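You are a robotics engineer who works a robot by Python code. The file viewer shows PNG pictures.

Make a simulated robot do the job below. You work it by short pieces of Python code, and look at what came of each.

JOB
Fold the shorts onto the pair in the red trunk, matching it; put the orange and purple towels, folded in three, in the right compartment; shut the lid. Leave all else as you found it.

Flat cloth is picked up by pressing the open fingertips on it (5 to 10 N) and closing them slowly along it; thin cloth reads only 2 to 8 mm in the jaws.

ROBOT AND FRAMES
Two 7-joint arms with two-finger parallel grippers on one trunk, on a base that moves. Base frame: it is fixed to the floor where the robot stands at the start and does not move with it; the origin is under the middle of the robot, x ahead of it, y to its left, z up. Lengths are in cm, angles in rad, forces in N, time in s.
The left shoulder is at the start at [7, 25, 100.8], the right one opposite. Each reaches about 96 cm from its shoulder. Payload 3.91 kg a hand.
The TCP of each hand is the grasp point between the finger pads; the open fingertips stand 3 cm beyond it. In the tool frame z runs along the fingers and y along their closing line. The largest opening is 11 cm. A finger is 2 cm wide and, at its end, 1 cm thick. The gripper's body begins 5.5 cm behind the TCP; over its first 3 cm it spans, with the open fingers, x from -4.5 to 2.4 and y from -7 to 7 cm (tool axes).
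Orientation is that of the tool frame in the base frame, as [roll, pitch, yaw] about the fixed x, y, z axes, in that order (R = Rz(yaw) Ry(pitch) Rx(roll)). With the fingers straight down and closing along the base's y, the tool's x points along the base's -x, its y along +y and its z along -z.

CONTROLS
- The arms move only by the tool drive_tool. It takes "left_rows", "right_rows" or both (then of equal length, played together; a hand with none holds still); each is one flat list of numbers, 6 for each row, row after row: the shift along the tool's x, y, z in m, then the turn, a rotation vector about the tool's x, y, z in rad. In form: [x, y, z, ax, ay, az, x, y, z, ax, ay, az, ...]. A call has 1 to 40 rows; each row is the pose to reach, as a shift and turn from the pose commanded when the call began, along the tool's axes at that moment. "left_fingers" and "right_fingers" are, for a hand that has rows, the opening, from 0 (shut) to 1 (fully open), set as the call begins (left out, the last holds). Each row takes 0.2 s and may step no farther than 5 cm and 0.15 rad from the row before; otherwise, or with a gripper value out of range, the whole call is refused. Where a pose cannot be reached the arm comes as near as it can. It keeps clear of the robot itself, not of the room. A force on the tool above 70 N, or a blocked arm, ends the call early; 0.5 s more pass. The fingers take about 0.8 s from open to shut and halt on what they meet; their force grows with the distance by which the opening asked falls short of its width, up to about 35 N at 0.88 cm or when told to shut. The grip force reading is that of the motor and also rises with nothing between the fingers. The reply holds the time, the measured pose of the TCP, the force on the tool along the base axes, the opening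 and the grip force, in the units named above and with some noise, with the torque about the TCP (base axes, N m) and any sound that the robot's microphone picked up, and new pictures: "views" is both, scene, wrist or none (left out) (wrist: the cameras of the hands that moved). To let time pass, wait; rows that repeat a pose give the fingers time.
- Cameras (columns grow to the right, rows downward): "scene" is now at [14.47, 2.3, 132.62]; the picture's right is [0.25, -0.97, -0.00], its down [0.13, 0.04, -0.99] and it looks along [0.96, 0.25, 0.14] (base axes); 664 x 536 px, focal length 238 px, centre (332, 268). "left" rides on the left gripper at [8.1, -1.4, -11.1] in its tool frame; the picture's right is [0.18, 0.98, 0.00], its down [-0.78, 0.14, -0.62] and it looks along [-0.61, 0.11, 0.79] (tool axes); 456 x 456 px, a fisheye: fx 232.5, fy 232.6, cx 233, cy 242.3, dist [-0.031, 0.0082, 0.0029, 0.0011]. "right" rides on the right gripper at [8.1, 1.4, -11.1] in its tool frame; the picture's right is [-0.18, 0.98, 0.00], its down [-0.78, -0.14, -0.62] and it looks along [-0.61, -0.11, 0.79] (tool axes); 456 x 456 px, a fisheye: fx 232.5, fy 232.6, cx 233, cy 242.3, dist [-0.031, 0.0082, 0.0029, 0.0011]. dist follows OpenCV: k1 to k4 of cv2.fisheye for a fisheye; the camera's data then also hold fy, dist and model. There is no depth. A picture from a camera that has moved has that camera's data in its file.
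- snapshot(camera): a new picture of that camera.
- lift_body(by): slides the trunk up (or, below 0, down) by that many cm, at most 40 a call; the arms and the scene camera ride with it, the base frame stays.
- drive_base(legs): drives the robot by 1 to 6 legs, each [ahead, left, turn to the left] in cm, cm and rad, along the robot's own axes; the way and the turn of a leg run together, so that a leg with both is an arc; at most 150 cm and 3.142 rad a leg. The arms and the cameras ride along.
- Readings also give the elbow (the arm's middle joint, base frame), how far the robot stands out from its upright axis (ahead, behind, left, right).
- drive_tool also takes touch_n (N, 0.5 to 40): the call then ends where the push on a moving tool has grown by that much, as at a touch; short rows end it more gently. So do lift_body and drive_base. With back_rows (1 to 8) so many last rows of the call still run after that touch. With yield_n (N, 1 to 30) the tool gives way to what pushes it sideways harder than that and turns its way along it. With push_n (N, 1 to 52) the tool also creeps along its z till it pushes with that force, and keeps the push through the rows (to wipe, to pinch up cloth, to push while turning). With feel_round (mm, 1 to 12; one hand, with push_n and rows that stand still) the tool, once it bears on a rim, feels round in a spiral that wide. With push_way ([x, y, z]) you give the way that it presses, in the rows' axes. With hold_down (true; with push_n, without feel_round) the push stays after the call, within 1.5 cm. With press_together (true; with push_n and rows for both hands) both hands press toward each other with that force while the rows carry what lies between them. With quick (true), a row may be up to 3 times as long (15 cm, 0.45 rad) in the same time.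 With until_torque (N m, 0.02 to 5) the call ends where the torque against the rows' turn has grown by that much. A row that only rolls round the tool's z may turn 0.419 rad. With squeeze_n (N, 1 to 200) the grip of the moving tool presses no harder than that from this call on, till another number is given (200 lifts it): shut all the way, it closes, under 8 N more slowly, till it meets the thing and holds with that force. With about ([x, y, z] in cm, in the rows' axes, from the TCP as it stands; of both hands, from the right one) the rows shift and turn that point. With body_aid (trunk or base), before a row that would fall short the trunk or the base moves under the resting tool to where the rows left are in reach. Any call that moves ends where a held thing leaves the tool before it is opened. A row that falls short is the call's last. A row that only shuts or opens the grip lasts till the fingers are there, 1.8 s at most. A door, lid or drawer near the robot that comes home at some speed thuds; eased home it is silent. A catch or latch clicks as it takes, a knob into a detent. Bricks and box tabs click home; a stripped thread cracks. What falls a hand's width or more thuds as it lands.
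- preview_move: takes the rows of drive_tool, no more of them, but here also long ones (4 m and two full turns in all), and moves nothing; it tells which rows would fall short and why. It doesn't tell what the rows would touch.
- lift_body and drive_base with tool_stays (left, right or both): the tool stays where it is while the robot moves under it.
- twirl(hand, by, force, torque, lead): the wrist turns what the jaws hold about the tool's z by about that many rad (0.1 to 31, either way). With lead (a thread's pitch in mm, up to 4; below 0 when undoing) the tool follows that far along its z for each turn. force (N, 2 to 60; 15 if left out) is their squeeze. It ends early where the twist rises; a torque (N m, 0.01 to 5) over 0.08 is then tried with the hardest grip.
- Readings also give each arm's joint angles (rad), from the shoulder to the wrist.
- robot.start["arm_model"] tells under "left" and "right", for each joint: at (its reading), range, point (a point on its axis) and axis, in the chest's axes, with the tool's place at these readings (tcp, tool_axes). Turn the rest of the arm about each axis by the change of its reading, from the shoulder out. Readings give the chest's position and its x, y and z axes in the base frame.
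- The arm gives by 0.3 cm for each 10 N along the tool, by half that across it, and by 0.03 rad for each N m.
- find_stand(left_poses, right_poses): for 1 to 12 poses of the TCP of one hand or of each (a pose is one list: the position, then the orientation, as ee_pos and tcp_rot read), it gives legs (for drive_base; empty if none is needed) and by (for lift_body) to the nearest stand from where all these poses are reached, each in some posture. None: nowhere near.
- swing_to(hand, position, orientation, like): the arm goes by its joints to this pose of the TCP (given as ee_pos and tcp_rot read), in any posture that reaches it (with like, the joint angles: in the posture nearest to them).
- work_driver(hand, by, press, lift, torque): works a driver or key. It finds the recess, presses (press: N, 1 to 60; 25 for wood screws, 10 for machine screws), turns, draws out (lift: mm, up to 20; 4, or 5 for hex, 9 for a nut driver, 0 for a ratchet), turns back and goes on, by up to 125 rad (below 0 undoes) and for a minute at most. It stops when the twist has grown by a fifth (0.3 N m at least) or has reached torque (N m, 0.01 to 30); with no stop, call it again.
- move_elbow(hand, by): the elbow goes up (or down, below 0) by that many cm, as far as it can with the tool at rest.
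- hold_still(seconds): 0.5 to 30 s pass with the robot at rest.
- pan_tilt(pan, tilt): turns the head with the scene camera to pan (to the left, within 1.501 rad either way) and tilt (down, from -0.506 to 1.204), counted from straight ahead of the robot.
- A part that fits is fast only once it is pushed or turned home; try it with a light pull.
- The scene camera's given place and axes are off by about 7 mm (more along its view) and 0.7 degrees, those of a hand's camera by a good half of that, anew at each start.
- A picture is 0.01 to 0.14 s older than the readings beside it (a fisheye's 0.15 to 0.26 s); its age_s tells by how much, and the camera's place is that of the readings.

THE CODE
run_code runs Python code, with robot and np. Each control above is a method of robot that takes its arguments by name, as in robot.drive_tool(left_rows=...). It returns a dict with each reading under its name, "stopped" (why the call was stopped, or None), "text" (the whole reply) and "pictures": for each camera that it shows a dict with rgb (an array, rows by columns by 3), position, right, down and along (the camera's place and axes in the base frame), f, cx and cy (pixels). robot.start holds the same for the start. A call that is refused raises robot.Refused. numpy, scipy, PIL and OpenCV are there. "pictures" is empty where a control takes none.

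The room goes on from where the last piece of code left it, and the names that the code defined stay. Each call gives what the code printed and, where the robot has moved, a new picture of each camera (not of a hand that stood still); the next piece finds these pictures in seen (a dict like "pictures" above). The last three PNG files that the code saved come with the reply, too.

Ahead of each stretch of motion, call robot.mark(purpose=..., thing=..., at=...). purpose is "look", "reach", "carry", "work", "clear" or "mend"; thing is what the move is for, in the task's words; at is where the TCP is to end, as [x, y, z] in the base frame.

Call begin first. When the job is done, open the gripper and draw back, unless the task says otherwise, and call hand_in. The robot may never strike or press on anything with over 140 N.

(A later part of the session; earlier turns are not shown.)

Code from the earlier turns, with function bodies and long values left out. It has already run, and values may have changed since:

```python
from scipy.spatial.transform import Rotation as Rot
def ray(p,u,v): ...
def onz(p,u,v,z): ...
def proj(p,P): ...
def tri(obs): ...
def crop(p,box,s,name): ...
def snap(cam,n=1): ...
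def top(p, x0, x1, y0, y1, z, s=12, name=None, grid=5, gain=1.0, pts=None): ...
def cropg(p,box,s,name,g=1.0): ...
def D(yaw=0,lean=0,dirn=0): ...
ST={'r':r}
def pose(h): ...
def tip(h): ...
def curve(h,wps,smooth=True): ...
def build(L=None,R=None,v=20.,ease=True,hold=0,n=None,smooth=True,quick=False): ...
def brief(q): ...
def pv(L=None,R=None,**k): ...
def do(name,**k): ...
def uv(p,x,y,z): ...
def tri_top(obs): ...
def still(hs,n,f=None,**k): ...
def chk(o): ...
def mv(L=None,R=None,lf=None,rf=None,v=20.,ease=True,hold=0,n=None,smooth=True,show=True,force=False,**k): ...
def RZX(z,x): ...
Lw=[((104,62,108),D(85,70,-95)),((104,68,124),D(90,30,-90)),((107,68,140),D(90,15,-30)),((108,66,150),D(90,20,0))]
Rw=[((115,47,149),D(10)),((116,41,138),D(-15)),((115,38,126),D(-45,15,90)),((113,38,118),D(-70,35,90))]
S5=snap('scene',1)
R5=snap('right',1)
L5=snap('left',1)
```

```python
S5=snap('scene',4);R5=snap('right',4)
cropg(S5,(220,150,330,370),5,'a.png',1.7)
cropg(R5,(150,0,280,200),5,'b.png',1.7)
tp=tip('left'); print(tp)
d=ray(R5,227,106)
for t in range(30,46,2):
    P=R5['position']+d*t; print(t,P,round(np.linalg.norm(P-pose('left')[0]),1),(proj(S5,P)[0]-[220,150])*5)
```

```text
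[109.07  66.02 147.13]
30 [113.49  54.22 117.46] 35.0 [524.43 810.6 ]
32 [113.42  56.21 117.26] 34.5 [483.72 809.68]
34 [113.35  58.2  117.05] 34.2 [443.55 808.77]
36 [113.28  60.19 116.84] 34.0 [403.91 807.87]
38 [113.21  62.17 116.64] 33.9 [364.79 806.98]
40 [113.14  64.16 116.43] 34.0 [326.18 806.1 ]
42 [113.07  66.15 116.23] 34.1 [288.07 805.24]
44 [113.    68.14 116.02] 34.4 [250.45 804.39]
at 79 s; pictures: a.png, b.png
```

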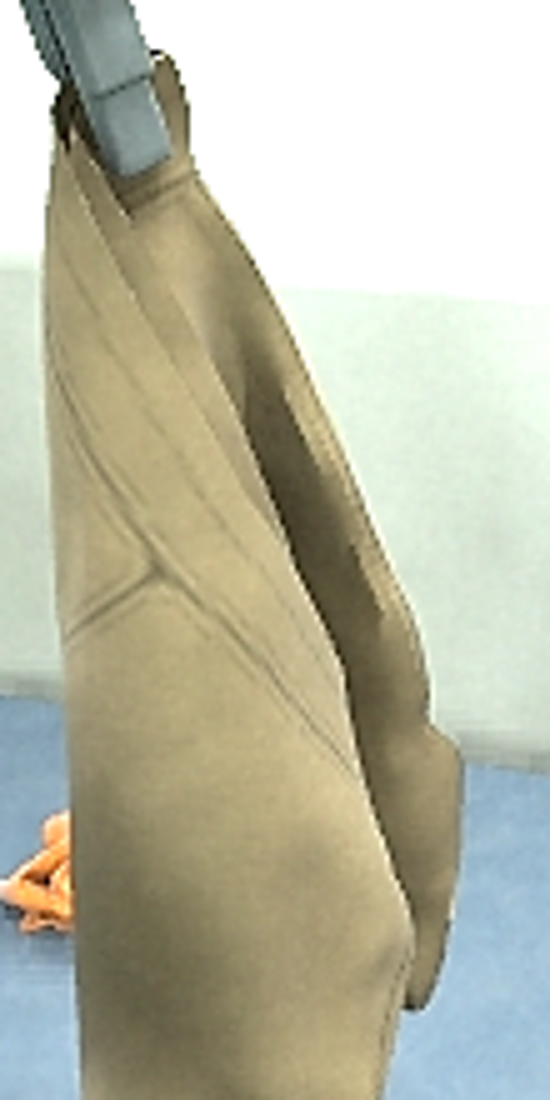

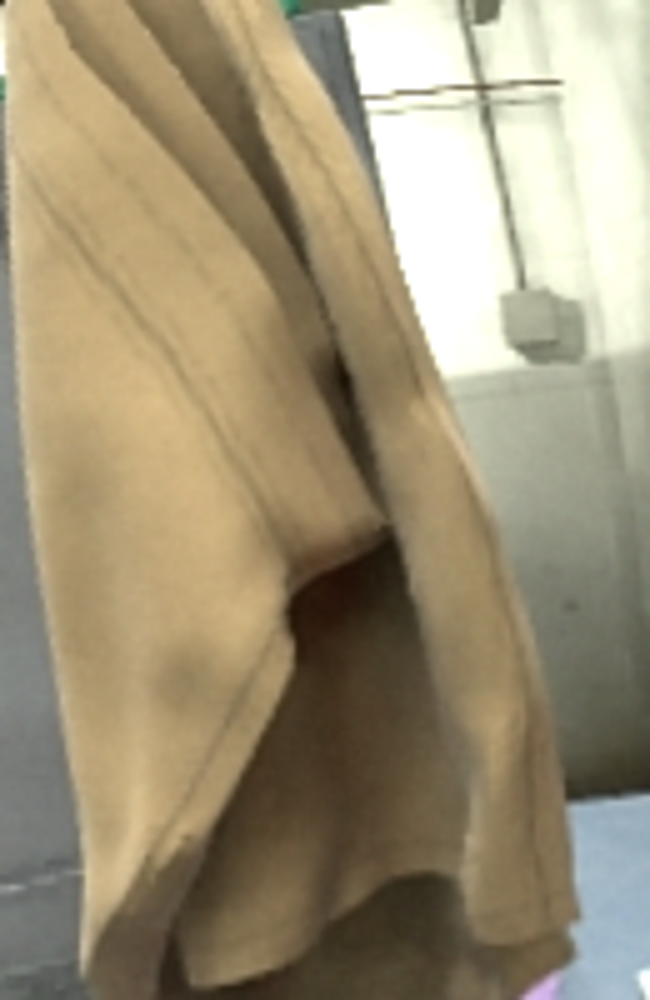

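```python
for (a,b) in [(290,585),(292,650),(250,720),(185,830),(90,980)]:
    d=ray(R5,150+a/5,b/5)
    print((a,b))
    for t in range(32,44,2):
        P=R5['position']+d*t; print('   ',P,(proj(S5,P)[0]-[220,150])*5, proj(L5,P)[0])
cropg(S5,(250,280,330,430),7,'a.png',1.9)
```

```text
(290, 585)
    [110.69  55.88 116.29] [476.48 864.32] [162.64 112.95]
    [110.45  57.85 116.03] [434.4  866.52] [171.31 106.71]
    [110.21  59.82 115.76] [392.71 868.7 ] [180.22 100.57]
    [109.96  61.78 115.49] [351.41 870.85] [189.33  94.53]
    [109.72  63.75 115.23] [310.49 872.99] [198.62  88.65]
    [109.48  65.72 114.96] [269.95 875.11] [208.04  82.94]
(292, 650)
    [110.38  55.55 114.52] [482.95 898.58] [161.42 109.02]
    [110.12  57.5  114.14] [441.66 902.7 ] [169.72 102.74]
    [109.86  59.44 113.77] [400.81 906.79] [178.22  96.57]
    [109.6   61.39 113.39] [360.38 910.83] [186.87  90.54]
    [109.34  63.34 113.01] [320.37 914.83] [195.65  84.67]
    [109.08  65.29 112.64] [280.77 918.78] [204.52  78.98]
(250, 720)
    [108.92  54.97 112.94] [488.26 947.99] [156.2  101.96]
    [108.56  56.88 112.47] [446.81 955.  ] [164.    95.32]
    [108.21  58.79 111.99] [405.75 961.96] [171.96  88.81]
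    [107.86  60.7  111.52] [365.06 968.85] [180.05  82.44]
    [107.51  62.61 111.04] [324.74 975.67] [188.26  76.25]
    [107.16  64.52 110.56] [284.78 982.44] [196.54  70.25]
(185, 830)
    [106.65  53.77 110.59] [ 503.1  1026.14] [147.33  92.64]
    [106.16  55.61 109.97] [ 461.69 1037.89] [154.3   85.59]
    [105.66  57.44 109.35] [ 420.58 1049.55] [161.4   78.68]
    [105.17  59.28 108.73] [ 379.76 1061.13] [168.61  71.94]
    [104.68  61.11 108.1 ] [ 339.23 1072.63] [175.9   65.37]
    [104.19  62.95 107.48] [ 298.98 1084.05] [183.25  59.01]
(90, 980)
    [103.46  51.56 107.76] [ 536.39 1136.38] [133.46  82.75]
    [102.77  53.26 106.96] [ 495.54 1155.25] [139.25  75.32]
    [102.08  54.95 106.16] [ 454.82 1174.06] [145.15  68.05]
    [101.38  56.65 105.36] [ 414.23 1192.81] [151.13  60.95]
    [100.69  58.35 104.56] [ 373.77 1211.5 ] [157.17  54.04]
    [100.    60.05 103.76] [ 333.44 1230.13] [163.26  47.34]
at 79 s; pictures: a.png
```

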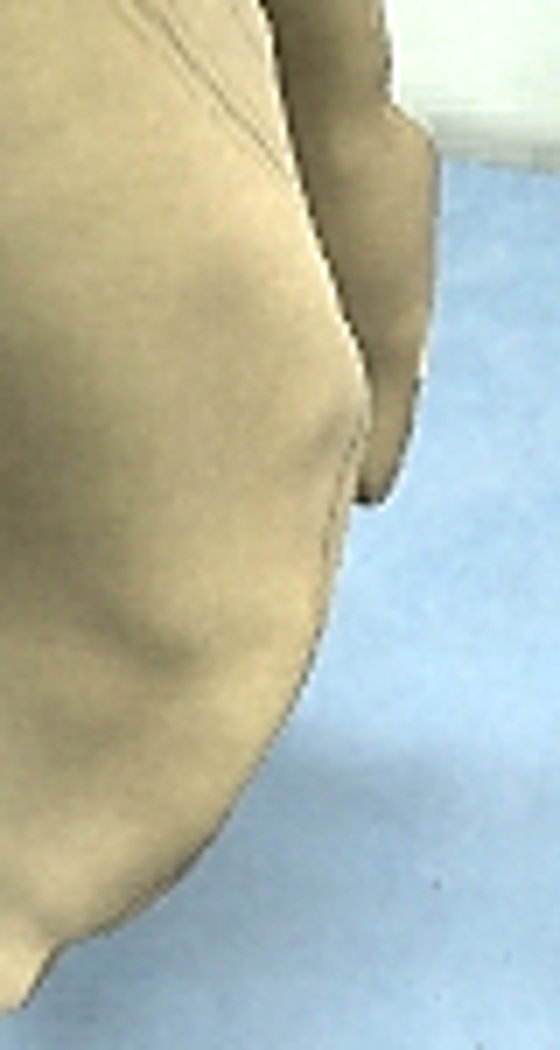

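```python
RB=RZX((-0.28,0.91,0.31),(0.55,0.25,0.8)); print(RB)
E=np.array([109.5,60,114.]); G=E-1.3*RB[:,1]
robot.mark(purpose="reach", thing="shorts (side seam at the waist)", at=G.tolist())
pv(R=[(G-9*RB[:,2],RB),(G+1.5*RB[:,2],RB)])
q=mv(R=[(G-9*RB[:,2],RB)],rf=0.48,v=12,views='both',hold=1)
R6=snap('right',3);S6=snap('scene',2)
cropg(R6,(110,40,350,280),4,'a.png',1.6)
```

```text
[[ 0.67  0.68 -0.28]
 [-0.04  0.41  0.91]
 [ 0.74 -0.6   0.31]]
every row is in reach
left [108.01  66.14 149.96] z [ 0.34  0.01 -0.94] y [0.5  0.85 0.19] F [-0.1, 0.8, -2.7] w 0.31 j [ 2.46  0.77 -1.7   1.65 -1.17  1.78 -2.8 ] el [81.5, 93.11, 151.89]
right [111.13  51.39 111.98] z [-0.28  0.91  0.31] y [ 0.68  0.41 -0.6 ] F [-0.2, -0.1, 0.3] w 5.3 j [ 1.12  0.39 -1.48  1.43  0.12  0.93 -1.33] el [95.99, 3.42, 112.5]
t 82.7 stopped None base [55.17, 41.92, -0.004] chest z 128.65
["right joints allow a turn about the tool's z of: [4.887, -2.269]"]
at 83 s; pictures: scene, right, a.png
```

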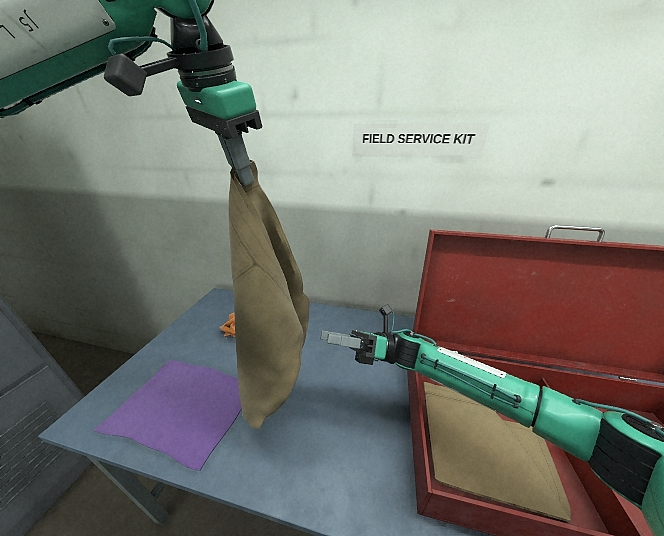

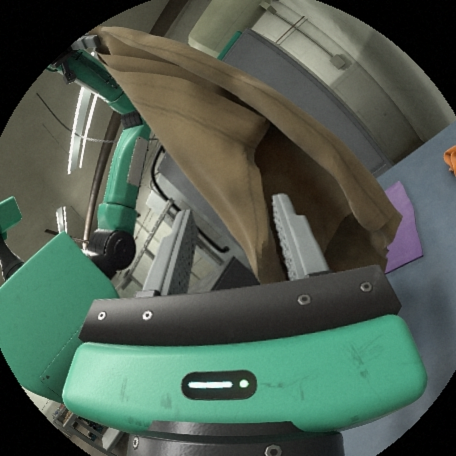

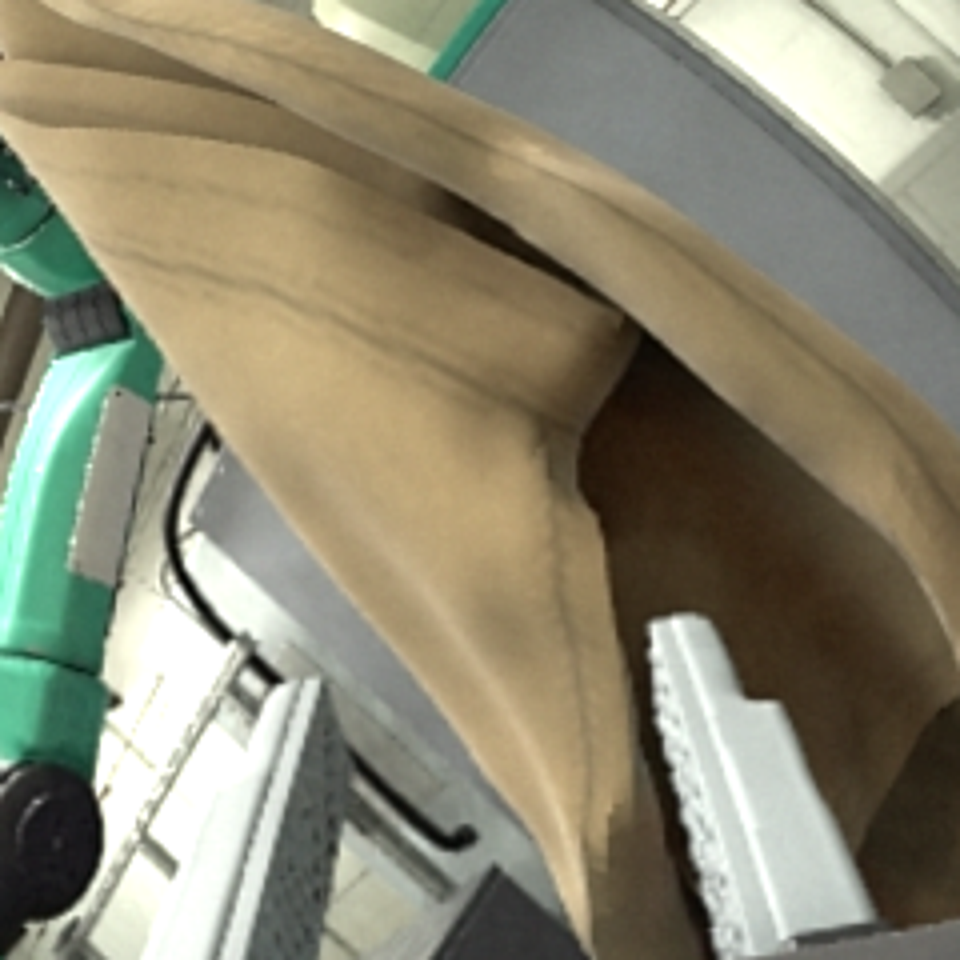

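```python
R6=snap('right',3);S6=snap('scene',3)
cropg(R6,(110,40,350,280),4,'a.png',1.6)
cropg(S6,(250,280,330,430),7,'b.png',1.9)
print('band end',tri([(R6,110+550/4,40+420/4),(R5,150+285/5,560/5)]))
print('corner',tri([(R6,110+622/4,40+320/4),(R5,150+383/5,522/5)]))
print('dimple',tri([(R6,110+515/4,40+620/4),(R5,150+185/5,675/5)]))
```

```text
band end (array([109.76,  64.81, 116.22]), [0.24533743292522178, 0.24533743292523125])
corner (array([113.19,  65.35, 116.73]), [0.15690912473776736, 0.15690912473781363])
dimple (array([105.81,  62.54, 113.21]), [0.06349550723908076, 0.06349550723907184])
at 83 s; pictures: a.png, b.png
```

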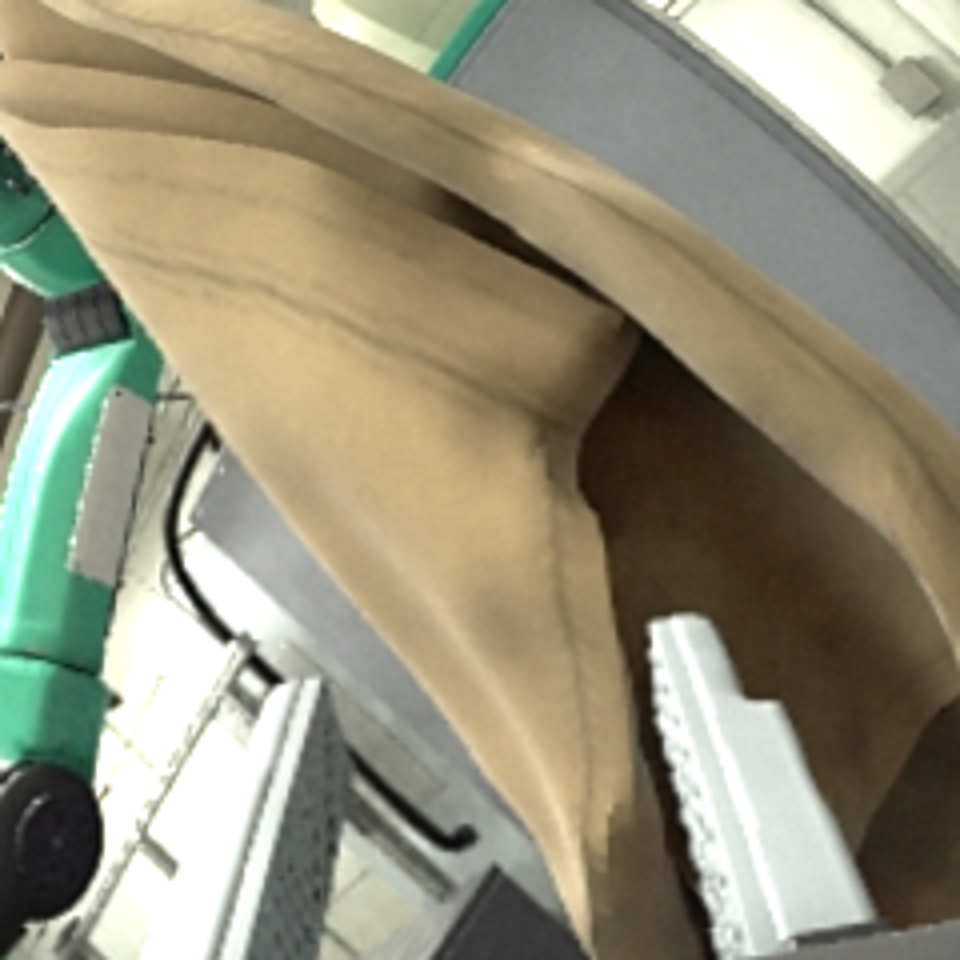

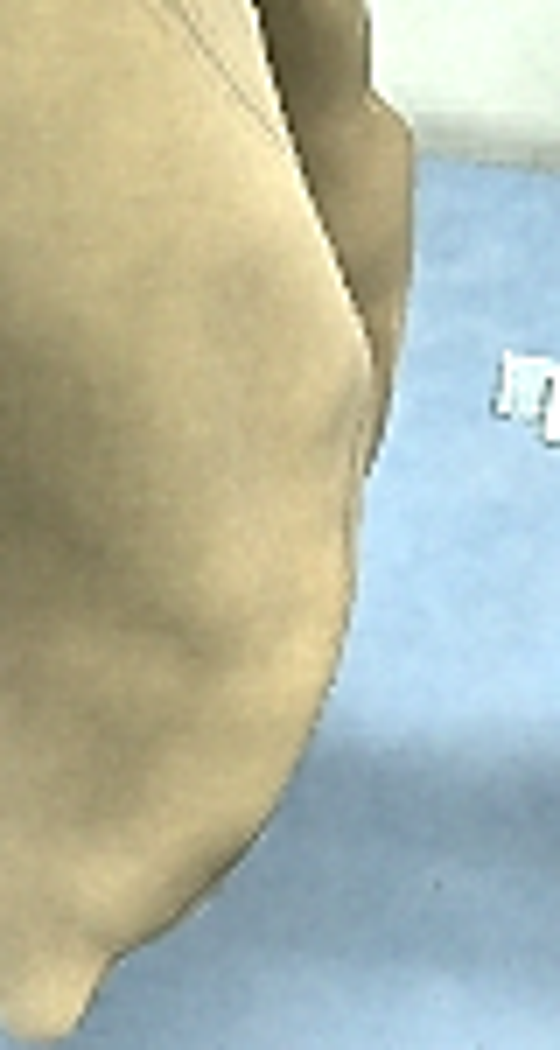

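```python
for (a,b) in [(622,320),(550,420),(552,500),(565,600),(585,750),(515,620),(400,352)]:
    d=ray(R6,110+a/4,40+b/4)
    print((a,b))
    for t in np.arange(17,28,2):
        P=R6['position']+d*t; print('   ',P,(proj(S6,P)[0]-[250,280])*7, round(np.linalg.norm(P-pose('left')[0]),1))
```

```text
(622, 320)
    [115.66  57.83 115.84] [442.58 211.3 ] 35.9
    [115.06  59.72 116.1 ] [386.78 209.49] 35.2
    [114.47  61.61 116.35] [330.39 207.67] 34.5
    [113.87  63.51 116.6 ] [273.42 205.82] 34.0
    [113.28  65.4  116.86] [215.84 203.95] 33.5
    [112.68  67.29 117.11] [157.65 202.06] 33.2
(550, 420)
    [113.55  57.05 115.5 ] [448.57 259.81] 36.1
    [112.7   58.85 115.71] [391.61 264.13] 35.3
    [111.86  60.65 115.92] [333.61 268.53] 34.7
    [111.02  62.45 116.14] [274.54 273.02] 34.2
    [110.17  64.25 116.35] [214.38 277.58] 33.7
    [109.33  66.05 116.56] [153.1  282.23] 33.4
(552, 500)
    [112.57  56.65 114.46] [453.61 302.85] 37.0
    [111.62  58.4  114.55] [396.85 312.74] 36.4
    [110.66  60.15 114.64] [338.95 322.84] 35.9
    [109.7   61.91 114.73] [279.88 333.14] 35.5
    [108.75  63.66 114.82] [219.6  343.65] 35.2
    [107.79  65.42 114.91] [158.09 354.37] 35.1
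(565, 600)
    [111.57  56.06 113.01] [464.04 356.57] 38.5
    [110.5   57.75 112.93] [408.33 373.47] 38.0
    [109.42  59.43 112.86] [351.44 390.73] 37.7
    [108.35  61.12 112.78] [293.34 408.35] 37.5
    [107.28  62.8  112.7 ] [233.97 426.36] 37.4
    [106.2   64.49 112.62] [173.3  444.76] 37.4
(585, 750)
    [110.31  54.89 110.85] [489.86 434.1 ] 40.8
    [109.09  56.44 110.52] [437.24 461.16] 40.6
    [107.86  57.98 110.19] [383.45 488.82] 40.6
    [106.64  59.53 109.86] [328.44 517.1 ] 40.7
    [105.42  61.08 109.52] [272.18 546.04] 40.8
    [104.19  62.62 109.19] [214.62 575.64] 41.1
(515, 620)
    [110.82  55.57 113.41] [472.18 365.4 ] 38.2
    [109.66  57.19 113.38] [416.52 383.78] 37.7
    [108.5   58.82 113.34] [359.44 402.62] 37.3
    [107.33  60.45 113.31] [300.88 421.95] 37.1
    [106.17  62.07 113.28] [240.78 441.79] 36.9
    [105.01  63.7  113.25] [179.08 462.16] 36.9
(400, 352)
    [113.    56.18 118.26] [466.26 210.08] 33.6
    [112.09  57.88 118.8 ] [409.39 207.97] 32.5
    [111.19  59.58 119.34] [350.97 205.81] 31.5
    [110.28  61.28 119.88] [290.92 203.58] 30.6
    [109.37  62.98 120.42] [229.18 201.29] 29.7
    [108.47  64.68 120.96] [165.68 198.94] 29.0
at 83 s; pictures: none, as the robot has not moved
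```

```python
G=np.array([109.9,60.6,115.2])
q=mv(R=[(G-4.5*RB[:,2],RB),(G+0.3*RB[:,2],RB)],v=7,views='both',hold=1)
R7=snap('right',1);S7=snap('scene',1)
cropg(R7,(110,60,350,300),4,'a.png',1.6)
cropg(S7,(250,280,370,400),7,'b.png',1.7)
```

```text
left [108.    66.15 149.97] z [ 0.34  0.   -0.94] y [0.5  0.85 0.19] F [0.1, 0.6, -2.5] w 0.31 j [ 2.46  0.77 -1.7   1.65 -1.17  1.78 -2.8 ] el [81.51, 93.09, 151.99]
right [109.76  60.78 115.28] z [-0.28  0.91  0.31] y [ 0.68  0.42 -0.6 ] F [-0.2, -0.2, 0.4] w 5.3 j [ 1.17  0.21 -1.49  1.38  0.15  0.81 -1.34] el [98.31, 10.38, 113.41]
t 85.3 stopped None base [55.17, 41.92, -0.004] chest z 128.66
["right joints allow a turn about the tool's z of: [4.887, -2.269]"]
at 86 s; pictures: scene, right, a.png, b.png
```

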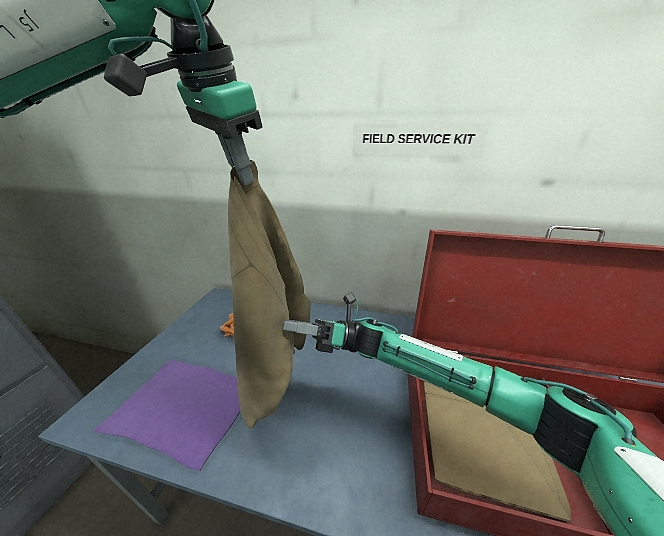

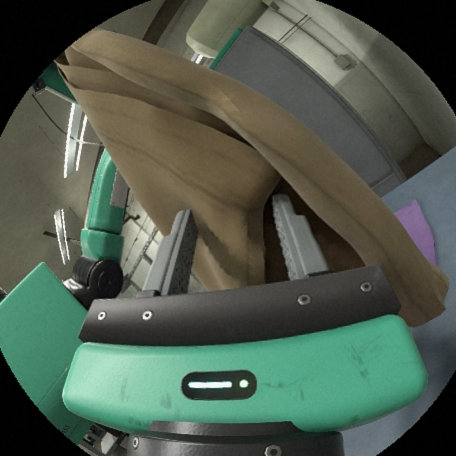

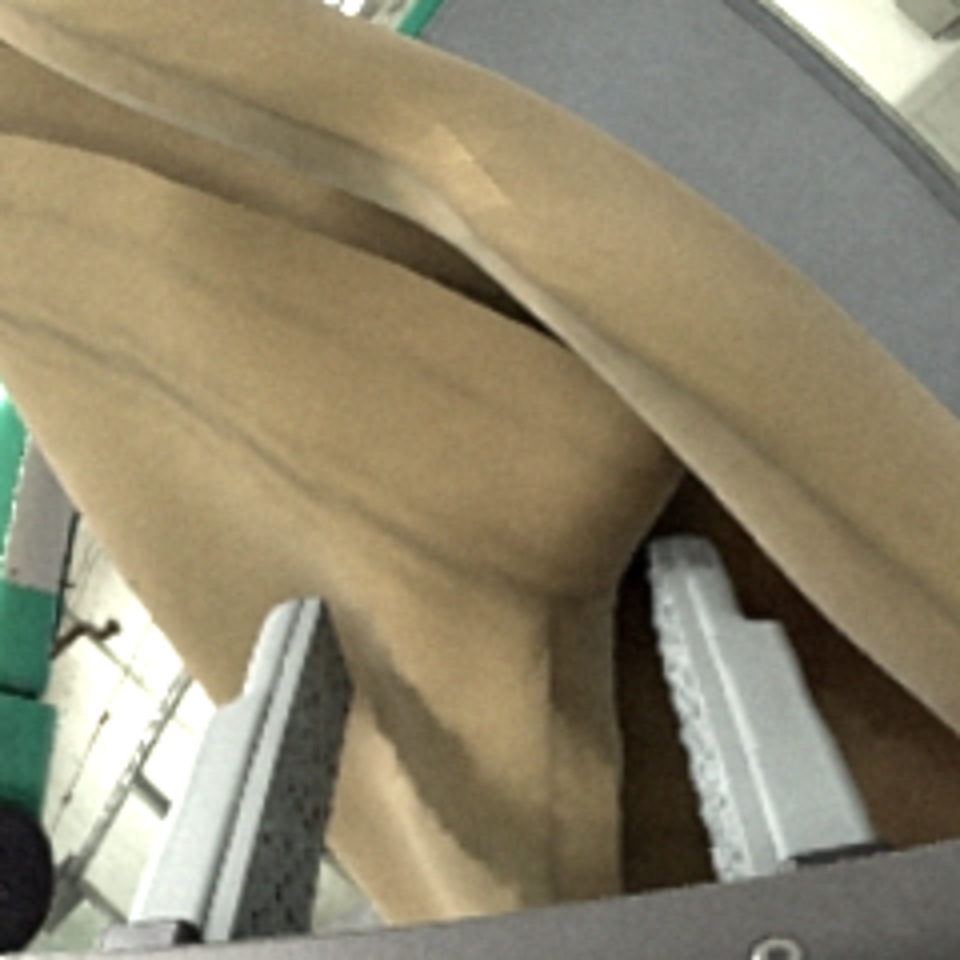

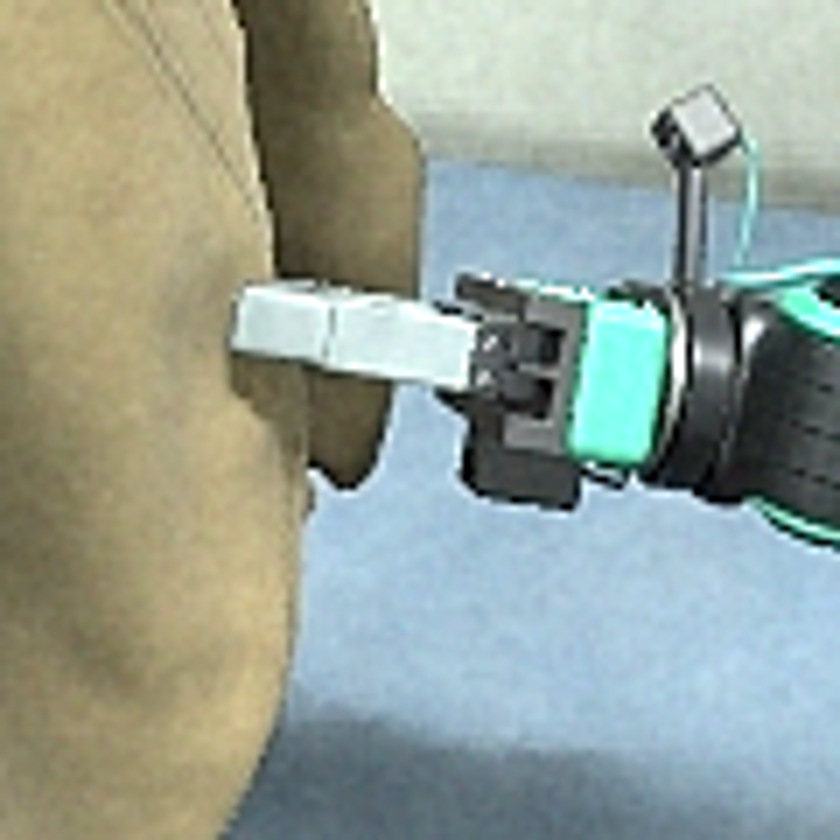

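```python
q=mv(R=[(G+1.5*RB[:,2]+0.6*RB[:,0]+0.4*RB[:,1],RB)],rf=0.0,n=2,hold=3,ease=False,views='both')
print(q['right_finger_force'])
R7=snap('right',1)
cropg(R7,(110,60,350,300),4,'a.png',1.6)
```

```text
left [108.02  66.18 149.94] z [ 0.34  0.01 -0.94] y [0.5  0.85 0.19] F [0.2, 0.9, -3.1] w 0.31 j [ 2.46  0.77 -1.7   1.65 -1.17  1.78 -2.8 ] el [81.51, 93.09, 151.99]
right [110.16  62.12 115.94] z [-0.29  0.91  0.31] y [ 0.68  0.42 -0.6 ] F [-0.4, -0.2, 0.8] w 0.51 j [ 1.18  0.18 -1.49  1.34  0.14  0.81 -1.33] el [98.71, 11.7, 113.82]
t 87.9 stopped None base [55.17, 41.92, -0.004] chest z 128.67
["right joints allow a turn about the tool's z of: [4.887, -2.269]"]
7.5
at 88 s; pictures: scene, right, a.png
```

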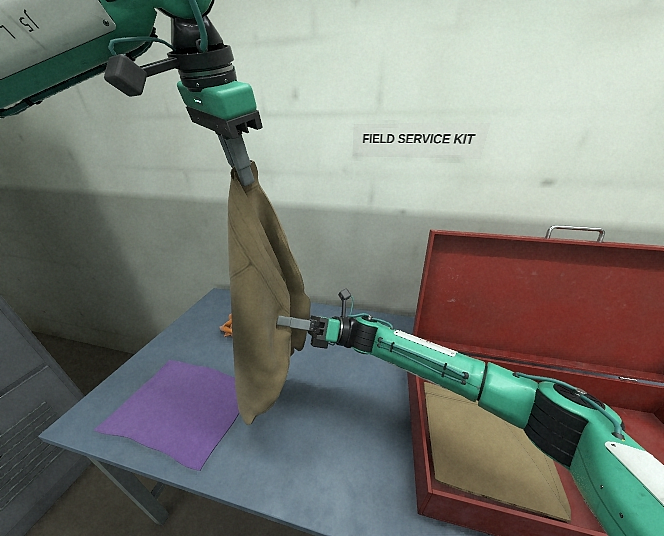

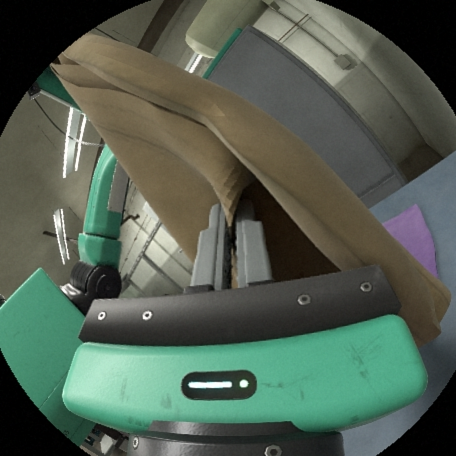

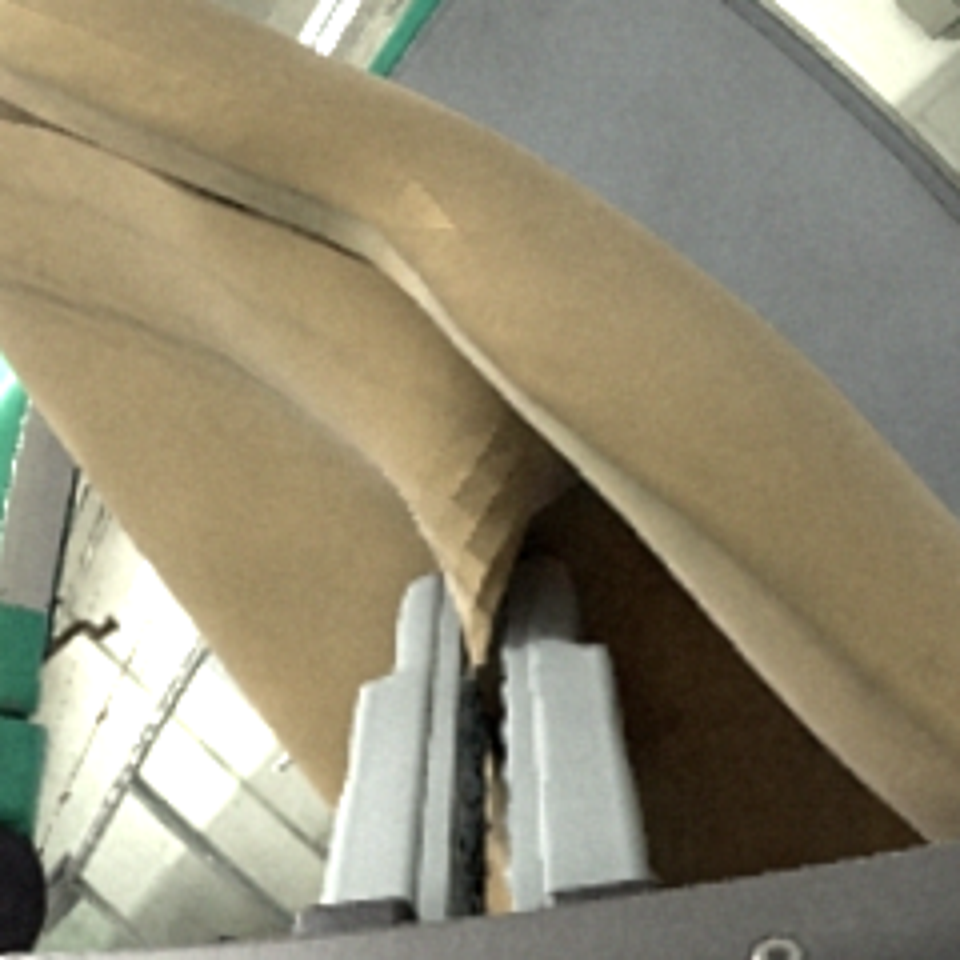

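```python
Lw=[((108,69,148),D(10,15,0)),((108,73,145),D(55,15,-30)),((108,76,142),D(90,25,-70))]
Rw=[((109,57,119),RZX((-0.2,0.95,0.1),(0.4,0,0.9))),((108.5,50,128),D(-90,78,92)),((108,43,138),D(-90,65,85))]
robot.mark(purpose="work", thing="shorts", at=[108,43,138])
q=mv(Lw,Rw,v=14,views='both',hold=2)
print(q['right_finger_force'])
q=robot.hold_still(seconds=1.0)
S7=snap('scene',1)
cropg(S7,(150,130,450,460),3,'a.png',1.5)
```

```text
left [107.94  75.95 142.02] z [ 0.15 -0.4  -0.9 ] y [-0.99 -0.03 -0.15] F [-0.6, 0.1, -1.5] w 0.31 j [ 2.5   1.07 -1.98  1.66 -0.85  1.58 -0.93] el [75.4, 100.99, 145.01]
right [108.03  42.99 137.92] z [ 0.08  0.9  -0.43] y [ 1.   -0.06  0.08] F [-0.5, 0.2, -1.3] w 0.51 j [ 2.28  0.65 -1.99  1.9  -0.22  0.49 -1.02] el [87.3, -6.11, 149.51]
t 95.4 stopped None base [55.17, 41.92, -0.004] chest z 128.73
["left joints allow a turn about the tool's z of: [2.094, -4.014]", "right joints allow a turn about the tool's z of: [4.887, -2.618]"]
7.6
at 97 s; pictures: scene, right, left, a.png
```

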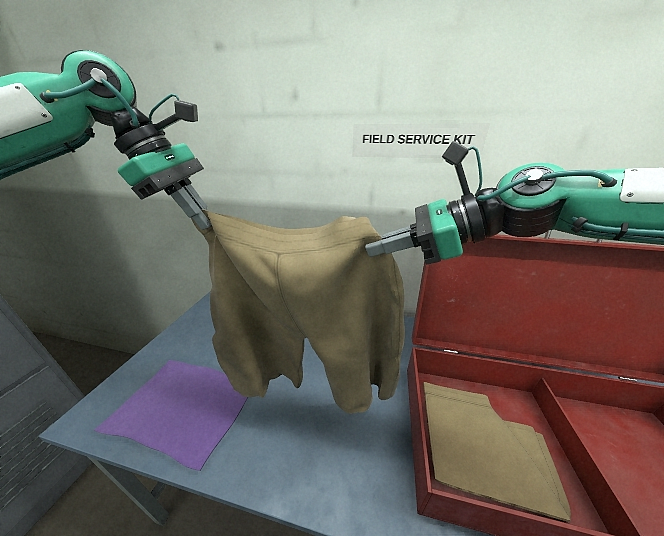

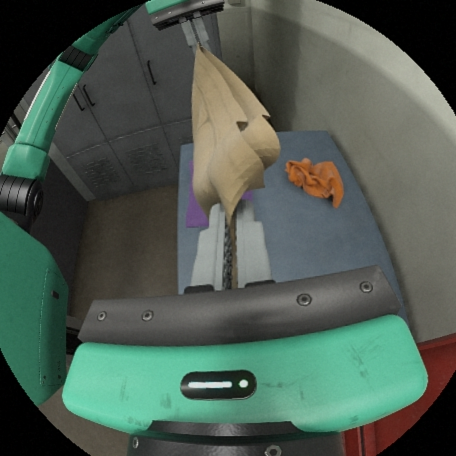

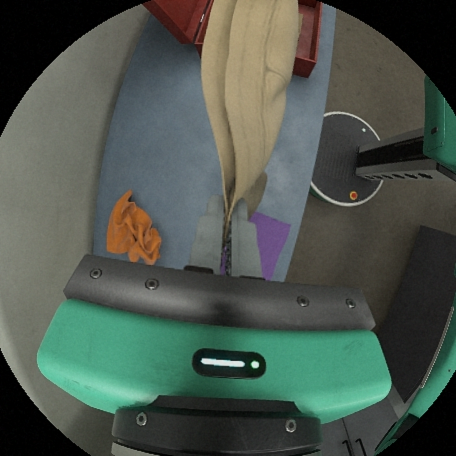

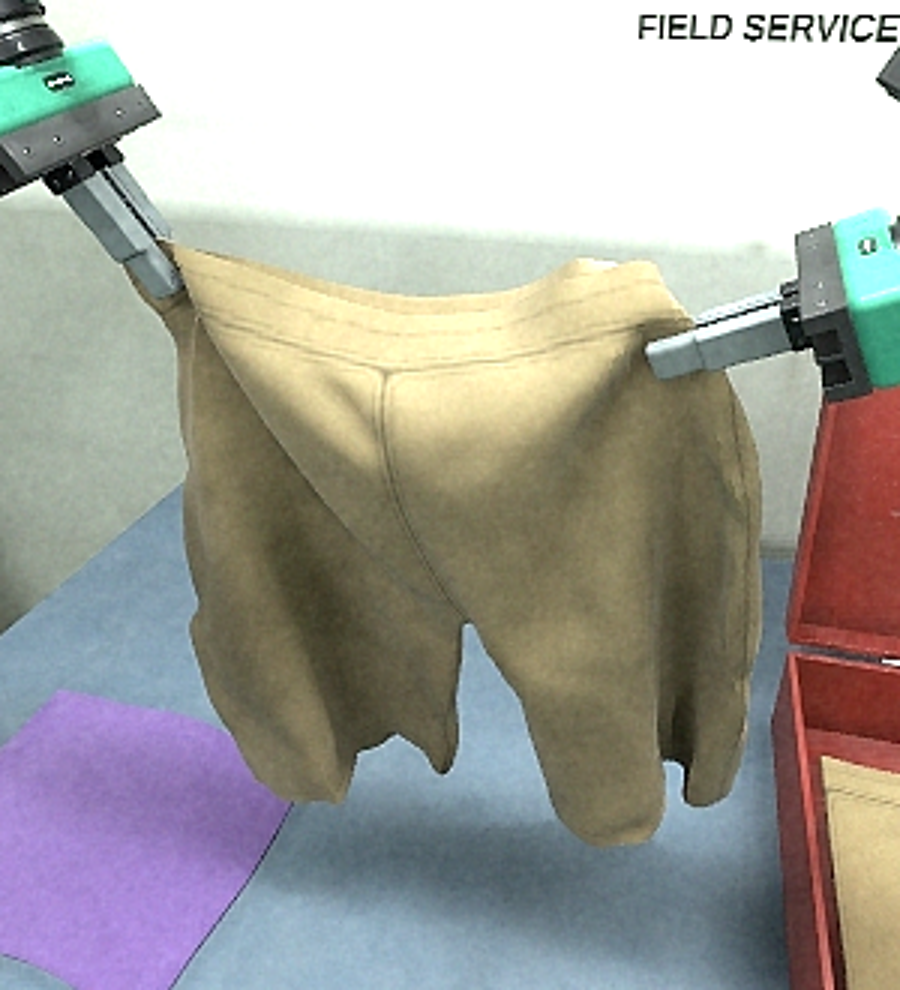

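```python
def RL(pitch,inw):  # left: fingers pitched toward +x about the waist line, leaning inward in the cloth's plane
    return Rot.from_euler('y',-np.radians(pitch)).as_matrix()@D(90,inw,-90)
def RR_(pitch,inw):
    return Rot.from_euler('y',-np.radians(pitch)).as_matrix()@D(-90,inw,90)
print(RL(30,0)[:,2],RR_(30,60)[:,2])
robot.mark(purpose="work", thing="shorts", at=[122,45,136])
q=mv([((122,80.5,139.5),RL(5,8))],[((122,45.3,136),RR_(5,65))],v=10,views='both',hold=3)
q=robot.hold_still(seconds=1.0)
S7=snap('scene',1)
cropg(S7,(170,150,430,420),4,'a.png',1.5)
```

```text
[ 0.5   0.   -0.87] [ 0.25  0.87 -0.43]
left [121.98  80.51 139.5 ] z [ 0.09 -0.14 -0.99] y [-1.    0.   -0.09] F [-0.2, -0.6, -0.8] w 0.31 j [ 2.31  0.75 -2.06  1.15 -1.02  1.7  -1.23] el [85.4, 92.8, 148.41]
right [121.94  45.4  136.01] z [ 0.03  0.91 -0.42] y [1.   0.01 0.09] F [-0.4, 0.9, -1.2] w 0.48 j [ 2.02  0.45 -1.88  1.39 -0.2   0.77 -1.22] el [95.31, 1.09, 144.19]
t 100.2 stopped None base [55.17, 41.92, -0.004] chest z 128.64
["left joints allow a turn about the tool's z of: [1.745, -4.363]", "right joints allow a turn about the tool's z of: [4.712, -2.269]"]
at 102 s; pictures: scene, right, left, a.png
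```

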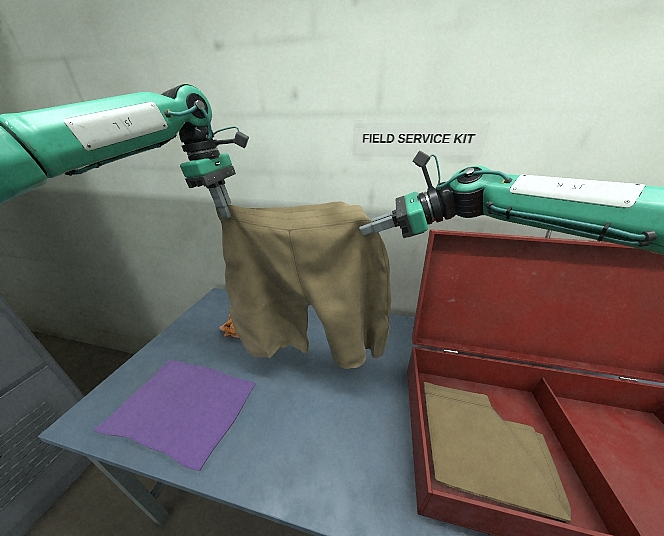

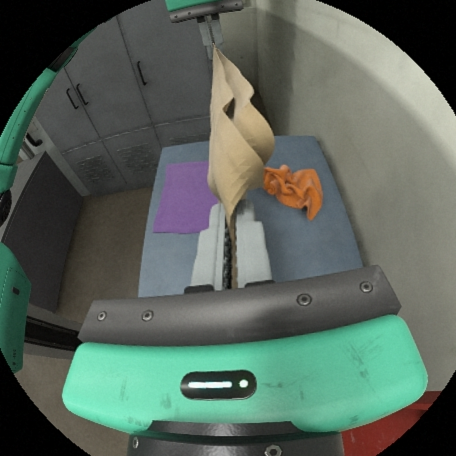

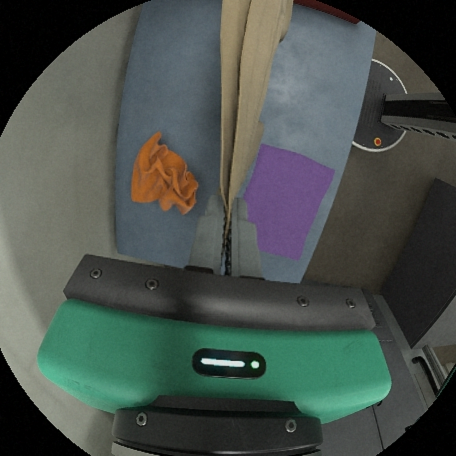

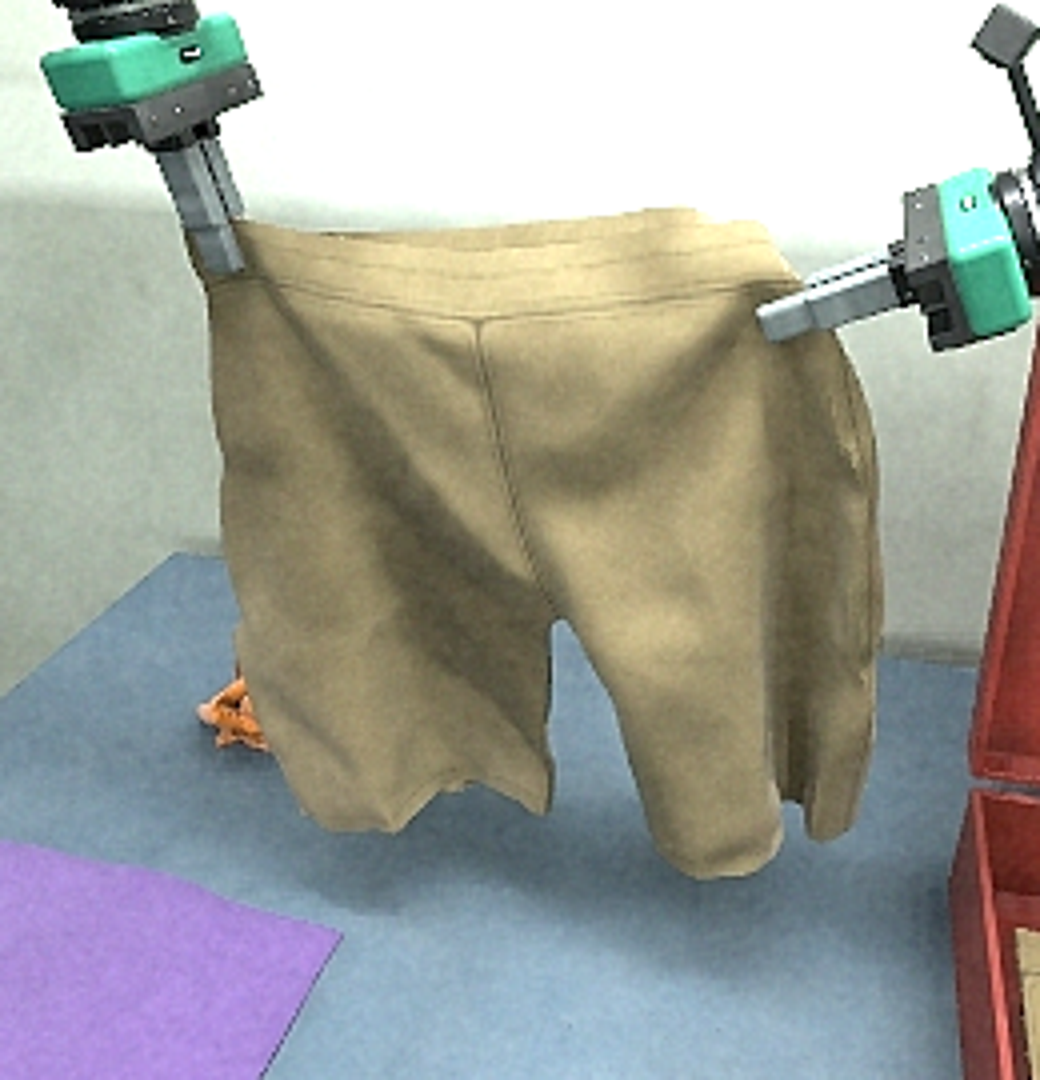

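```python
Lw=[((133,80,135),RL(20,8)),((134,80,128.5),RL(22,8)),((125,81,121),RL(25,8)),((105,82.5,102),RL(40,10)),((90,82.5,89.5),RL(50,10)),((85,82.5,86),RL(55,10))]
Rw=[((133,45.5,132),RR_(20,52)),((134,45.5,125.5),RR_(22,52)),((126,46.5,118),RR_(25,52)),((107,48,100),RR_(40,50)),((93,48,89),RR_(45,50)),((88.5,48,86.3),RR_(48,50))]
pv(Lw,Rw)
```

```text
left hand would fall short: row 18, 19, 20, 21, 22, 23 (row 18: joint 3, 5 at its end (1 is at the shoulder); short by 0.7 cm and 0.017 rad; another posture of the arm reaches the last pose; with body_aid the robot looks for a place from which the rows are in reach)
at 104 s; pictures: scene
```

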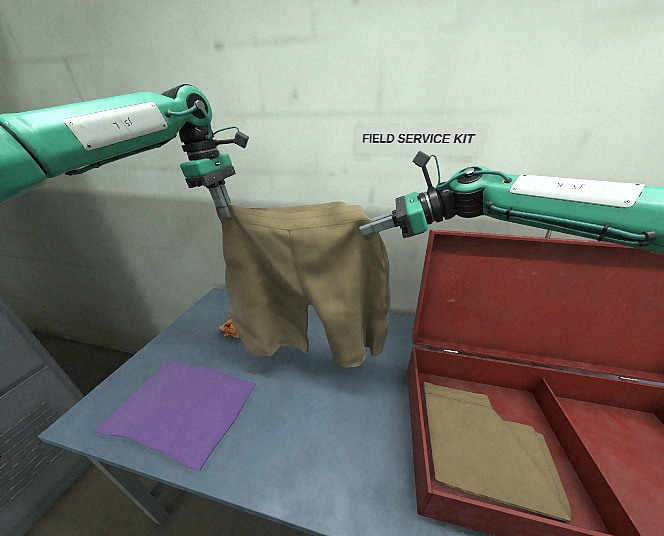

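```python
for pit,inw in [(55,25),(55,35),(35,10),(35,25),(45,25),(25,20)]:
    Lw=[((133,80,135),RL(20,8)),((134,80,128.5),RL(22,8)),((125,81,121),RL(22,10)),((105,82.5,102),RL((22+pit)/2,(10+inw)/2)),((90,82.5,89.5),RL(pit-3,inw)),((85,82.5,86),RL(pit,inw))]
    print(pit,inw); pv(Lw,Rw)
```

```text
55 25
left hand would fall short: row 19, 20, 21, 22, 23 (row 19: joint 3, 5 at its end (1 is at the shoulder); short by 0.7 cm and 0.017 rad; another posture of the arm reaches the last pose; with body_aid the robot looks for a place from which the rows are in reach)
55 35
left hand would fall short: row 20, 21, 22, 23 (row 20: joint 3, 7 at its end (1 is at the shoulder); short by 4.1 cm and 0.07 rad; another posture of the arm reaches the last pose; with body_aid the robot looks for a place from which the rows are in reach)
35 10
left hand would fall short: row 21, 22, 23 (row 21: joint 3, 5 at its end (1 is at the shoulder); short by 1.5 cm and 0.017 rad; another posture of the arm reaches the last pose; with body_aid the robot looks for a place from which the rows are in reach)
35 25
every row is in reach
45 25
left hand would fall short: row 21, 22, 23 (row 21: joint 3, 5 at its end (1 is at the shoulder); short by 2.1 cm and 0.017 rad; another posture of the arm reaches the last pose; with body_aid the robot looks for a place from which the rows are in reach)
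25 20
every row is in reach
at 104 s; pictures: scene
```

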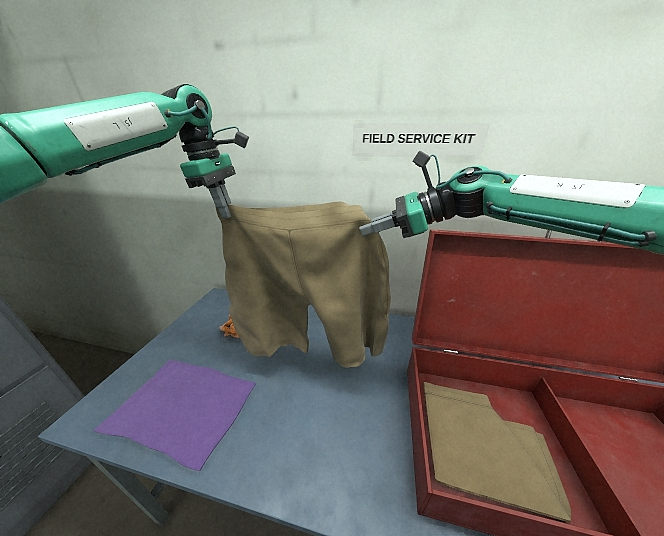

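```python
from scipy.optimize import least_squares
AM=robot.start['arm_model']
def chest(base=None,z=None):
    q=ST['r']
    if base is None and z is None:
        return np.array(q['chest position']),np.array(q['chest axes']).T
    b=base if base is not None else q['robot x, y, heading']
    return np.array([b[0]+0.2,b[1],z if z is not None else q['chest position'][2]]),Rot.from_euler('z',b[2]).as_matrix()
def fk(h,j,ch=None):
    m=AM[h]; R=np.eye(3);t=np.zeros(3);pts=[]
    for i in range(7):
        a=np.array(m['axis'][i]);a=a/np.linalg.norm(a);p=np.array(m['point'][i])
        pts.append(R@p+t)
        Ri=Rot.from_rotvec(a*(j[i]-m['at'][i])).as_matrix()
        t=t+R@(p-Ri@p);R=R@Ri
    P=R@np.array(m['tcp'])+t; Q=R@np.array(m['tool_axes']).T
    c,C=ch if ch is not None else chest()
    return C@P+c,C@Q,np.array(pts)@C.T+c
for h in('left','right'):
    P,Q,pts=fk(h,ST['r'][h+'_joint angles']); print(P,pose(h)[0],np.abs(Q-pose(h)[1]).max(),pts[3])
def ik(h,P,R,j0,ch=None,j3=None,w=0.02):
    rg=np.array(AM[h]['range']); j0=np.clip(np.array(j0,float),rg[:,0]+.011,rg[:,1]-.011)
    def f(j):
        p,Q,_=fk(h,j,ch)
        e=np.r_[(p-P),Rot.from_matrix(Q@R.T).as_rotvec()*30,w*(j-j0)]
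        if j3 is not None: e=np.r_[e,5*(j[2]-j3)]
        return e
    s=least_squares(f,j0,bounds=(rg[:,0]+.01,rg[:,1]-.01),max_nfev=60)
    return s.x,np.linalg.norm(s.fun[:6]),fk(h,s.x,ch)[2][3]
jl=ST['r']['left_joint angles']
for j3 in (-2.4,-2.0,-1.6,-1.2,-0.8,-0.4):
    a=ik('left',np.array([122,80.5,139.5]),RL(5,8),jl,j3=j3); b=ik('left',np.array([85,82.5,86]),RL(55,10),a[0],j3=j3)
    print(j3,a,b)
```

```text
[121.65  80.55 139.72] [121.98  80.51 139.5 ] 0.0025816232918434295 [ 85.72  93.01 148.3 ]
[121.58  45.44 136.33] [121.94  45.4  136.01] 0.004717070673365076 [ 95.51   1.24 144.21]
-2.4 (array([ 2.45,  0.66, -2.4 ,  1.14, -0.78,  1.57, -1.33]), np.float64(3.571809224823001e-06), array([ 84.42,  90.28, 152.71])) (array([ 1.67,  2.14, -2.56,  2.29, -2.85,  0.12, -0.78]), np.float64(7.408572181387316), array([ 42.31, 101.5 , 124.83]))
-2.0 (array([ 2.27,  0.76, -2.  ,  1.14, -1.05,  1.72, -1.22]), np.float64(6.397814361478264e-07), array([ 86.33,  93.07, 147.46])) (array([ 1.67,  2.14, -2.56,  2.29, -2.85,  0.12, -0.78]), np.float64(7.408572181215872), array([ 42.31, 101.5 , 124.83]))
-1.6 (array([ 2.06,  0.79, -1.6 ,  1.14, -1.28,  1.87, -1.15]), np.float64(4.09670601096496e-06), array([ 88.65,  93.97, 142.43])) (array([ 0.25,  1.56, -1.6 ,  2.23, -1.13, -0.82, -2.33]), np.float64(8.95536902587665e-05), array([ 63.09, 107.04, 126.37]))
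-1.2 (array([ 1.88,  0.78, -1.26,  1.14, -1.48,  2.  , -1.12]), np.float64(0.1383797641179014), array([ 90.81,  93.58, 138.3 ])) (array([ 1.67,  2.14, -2.56,  2.29, -2.85,  0.12, -0.78]), np.float64(7.408572181216816), array([ 42.31, 101.5 , 124.83]))
-0.8 (array([ 1.85,  0.78, -1.2 ,  1.16, -1.51,  2.  , -1.11]), np.float64(0.8527232712032111), array([ 90.96,  93.76, 137.31])) (array([ 1.67,  2.14, -2.56,  2.29, -2.85,  0.12, -0.78]), np.float64(7.408572182409589), array([ 42.31, 101.5 , 124.83]))
-0.4 (array([ 1.81,  0.78, -1.15,  1.18, -1.54,  2.  , -1.11]), np.float64(1.549282107521855), array([ 91.1 ,  93.9 , 136.34])) (array([-1.06,  0.72,  0.24,  2.22, -2.85,  0.2 , -1.1 ]), np.float64(0.49232628932196454), array([ 37.56,  94.  , 112.47]))
at 104 s; pictures: none, as the robot has not moved
```

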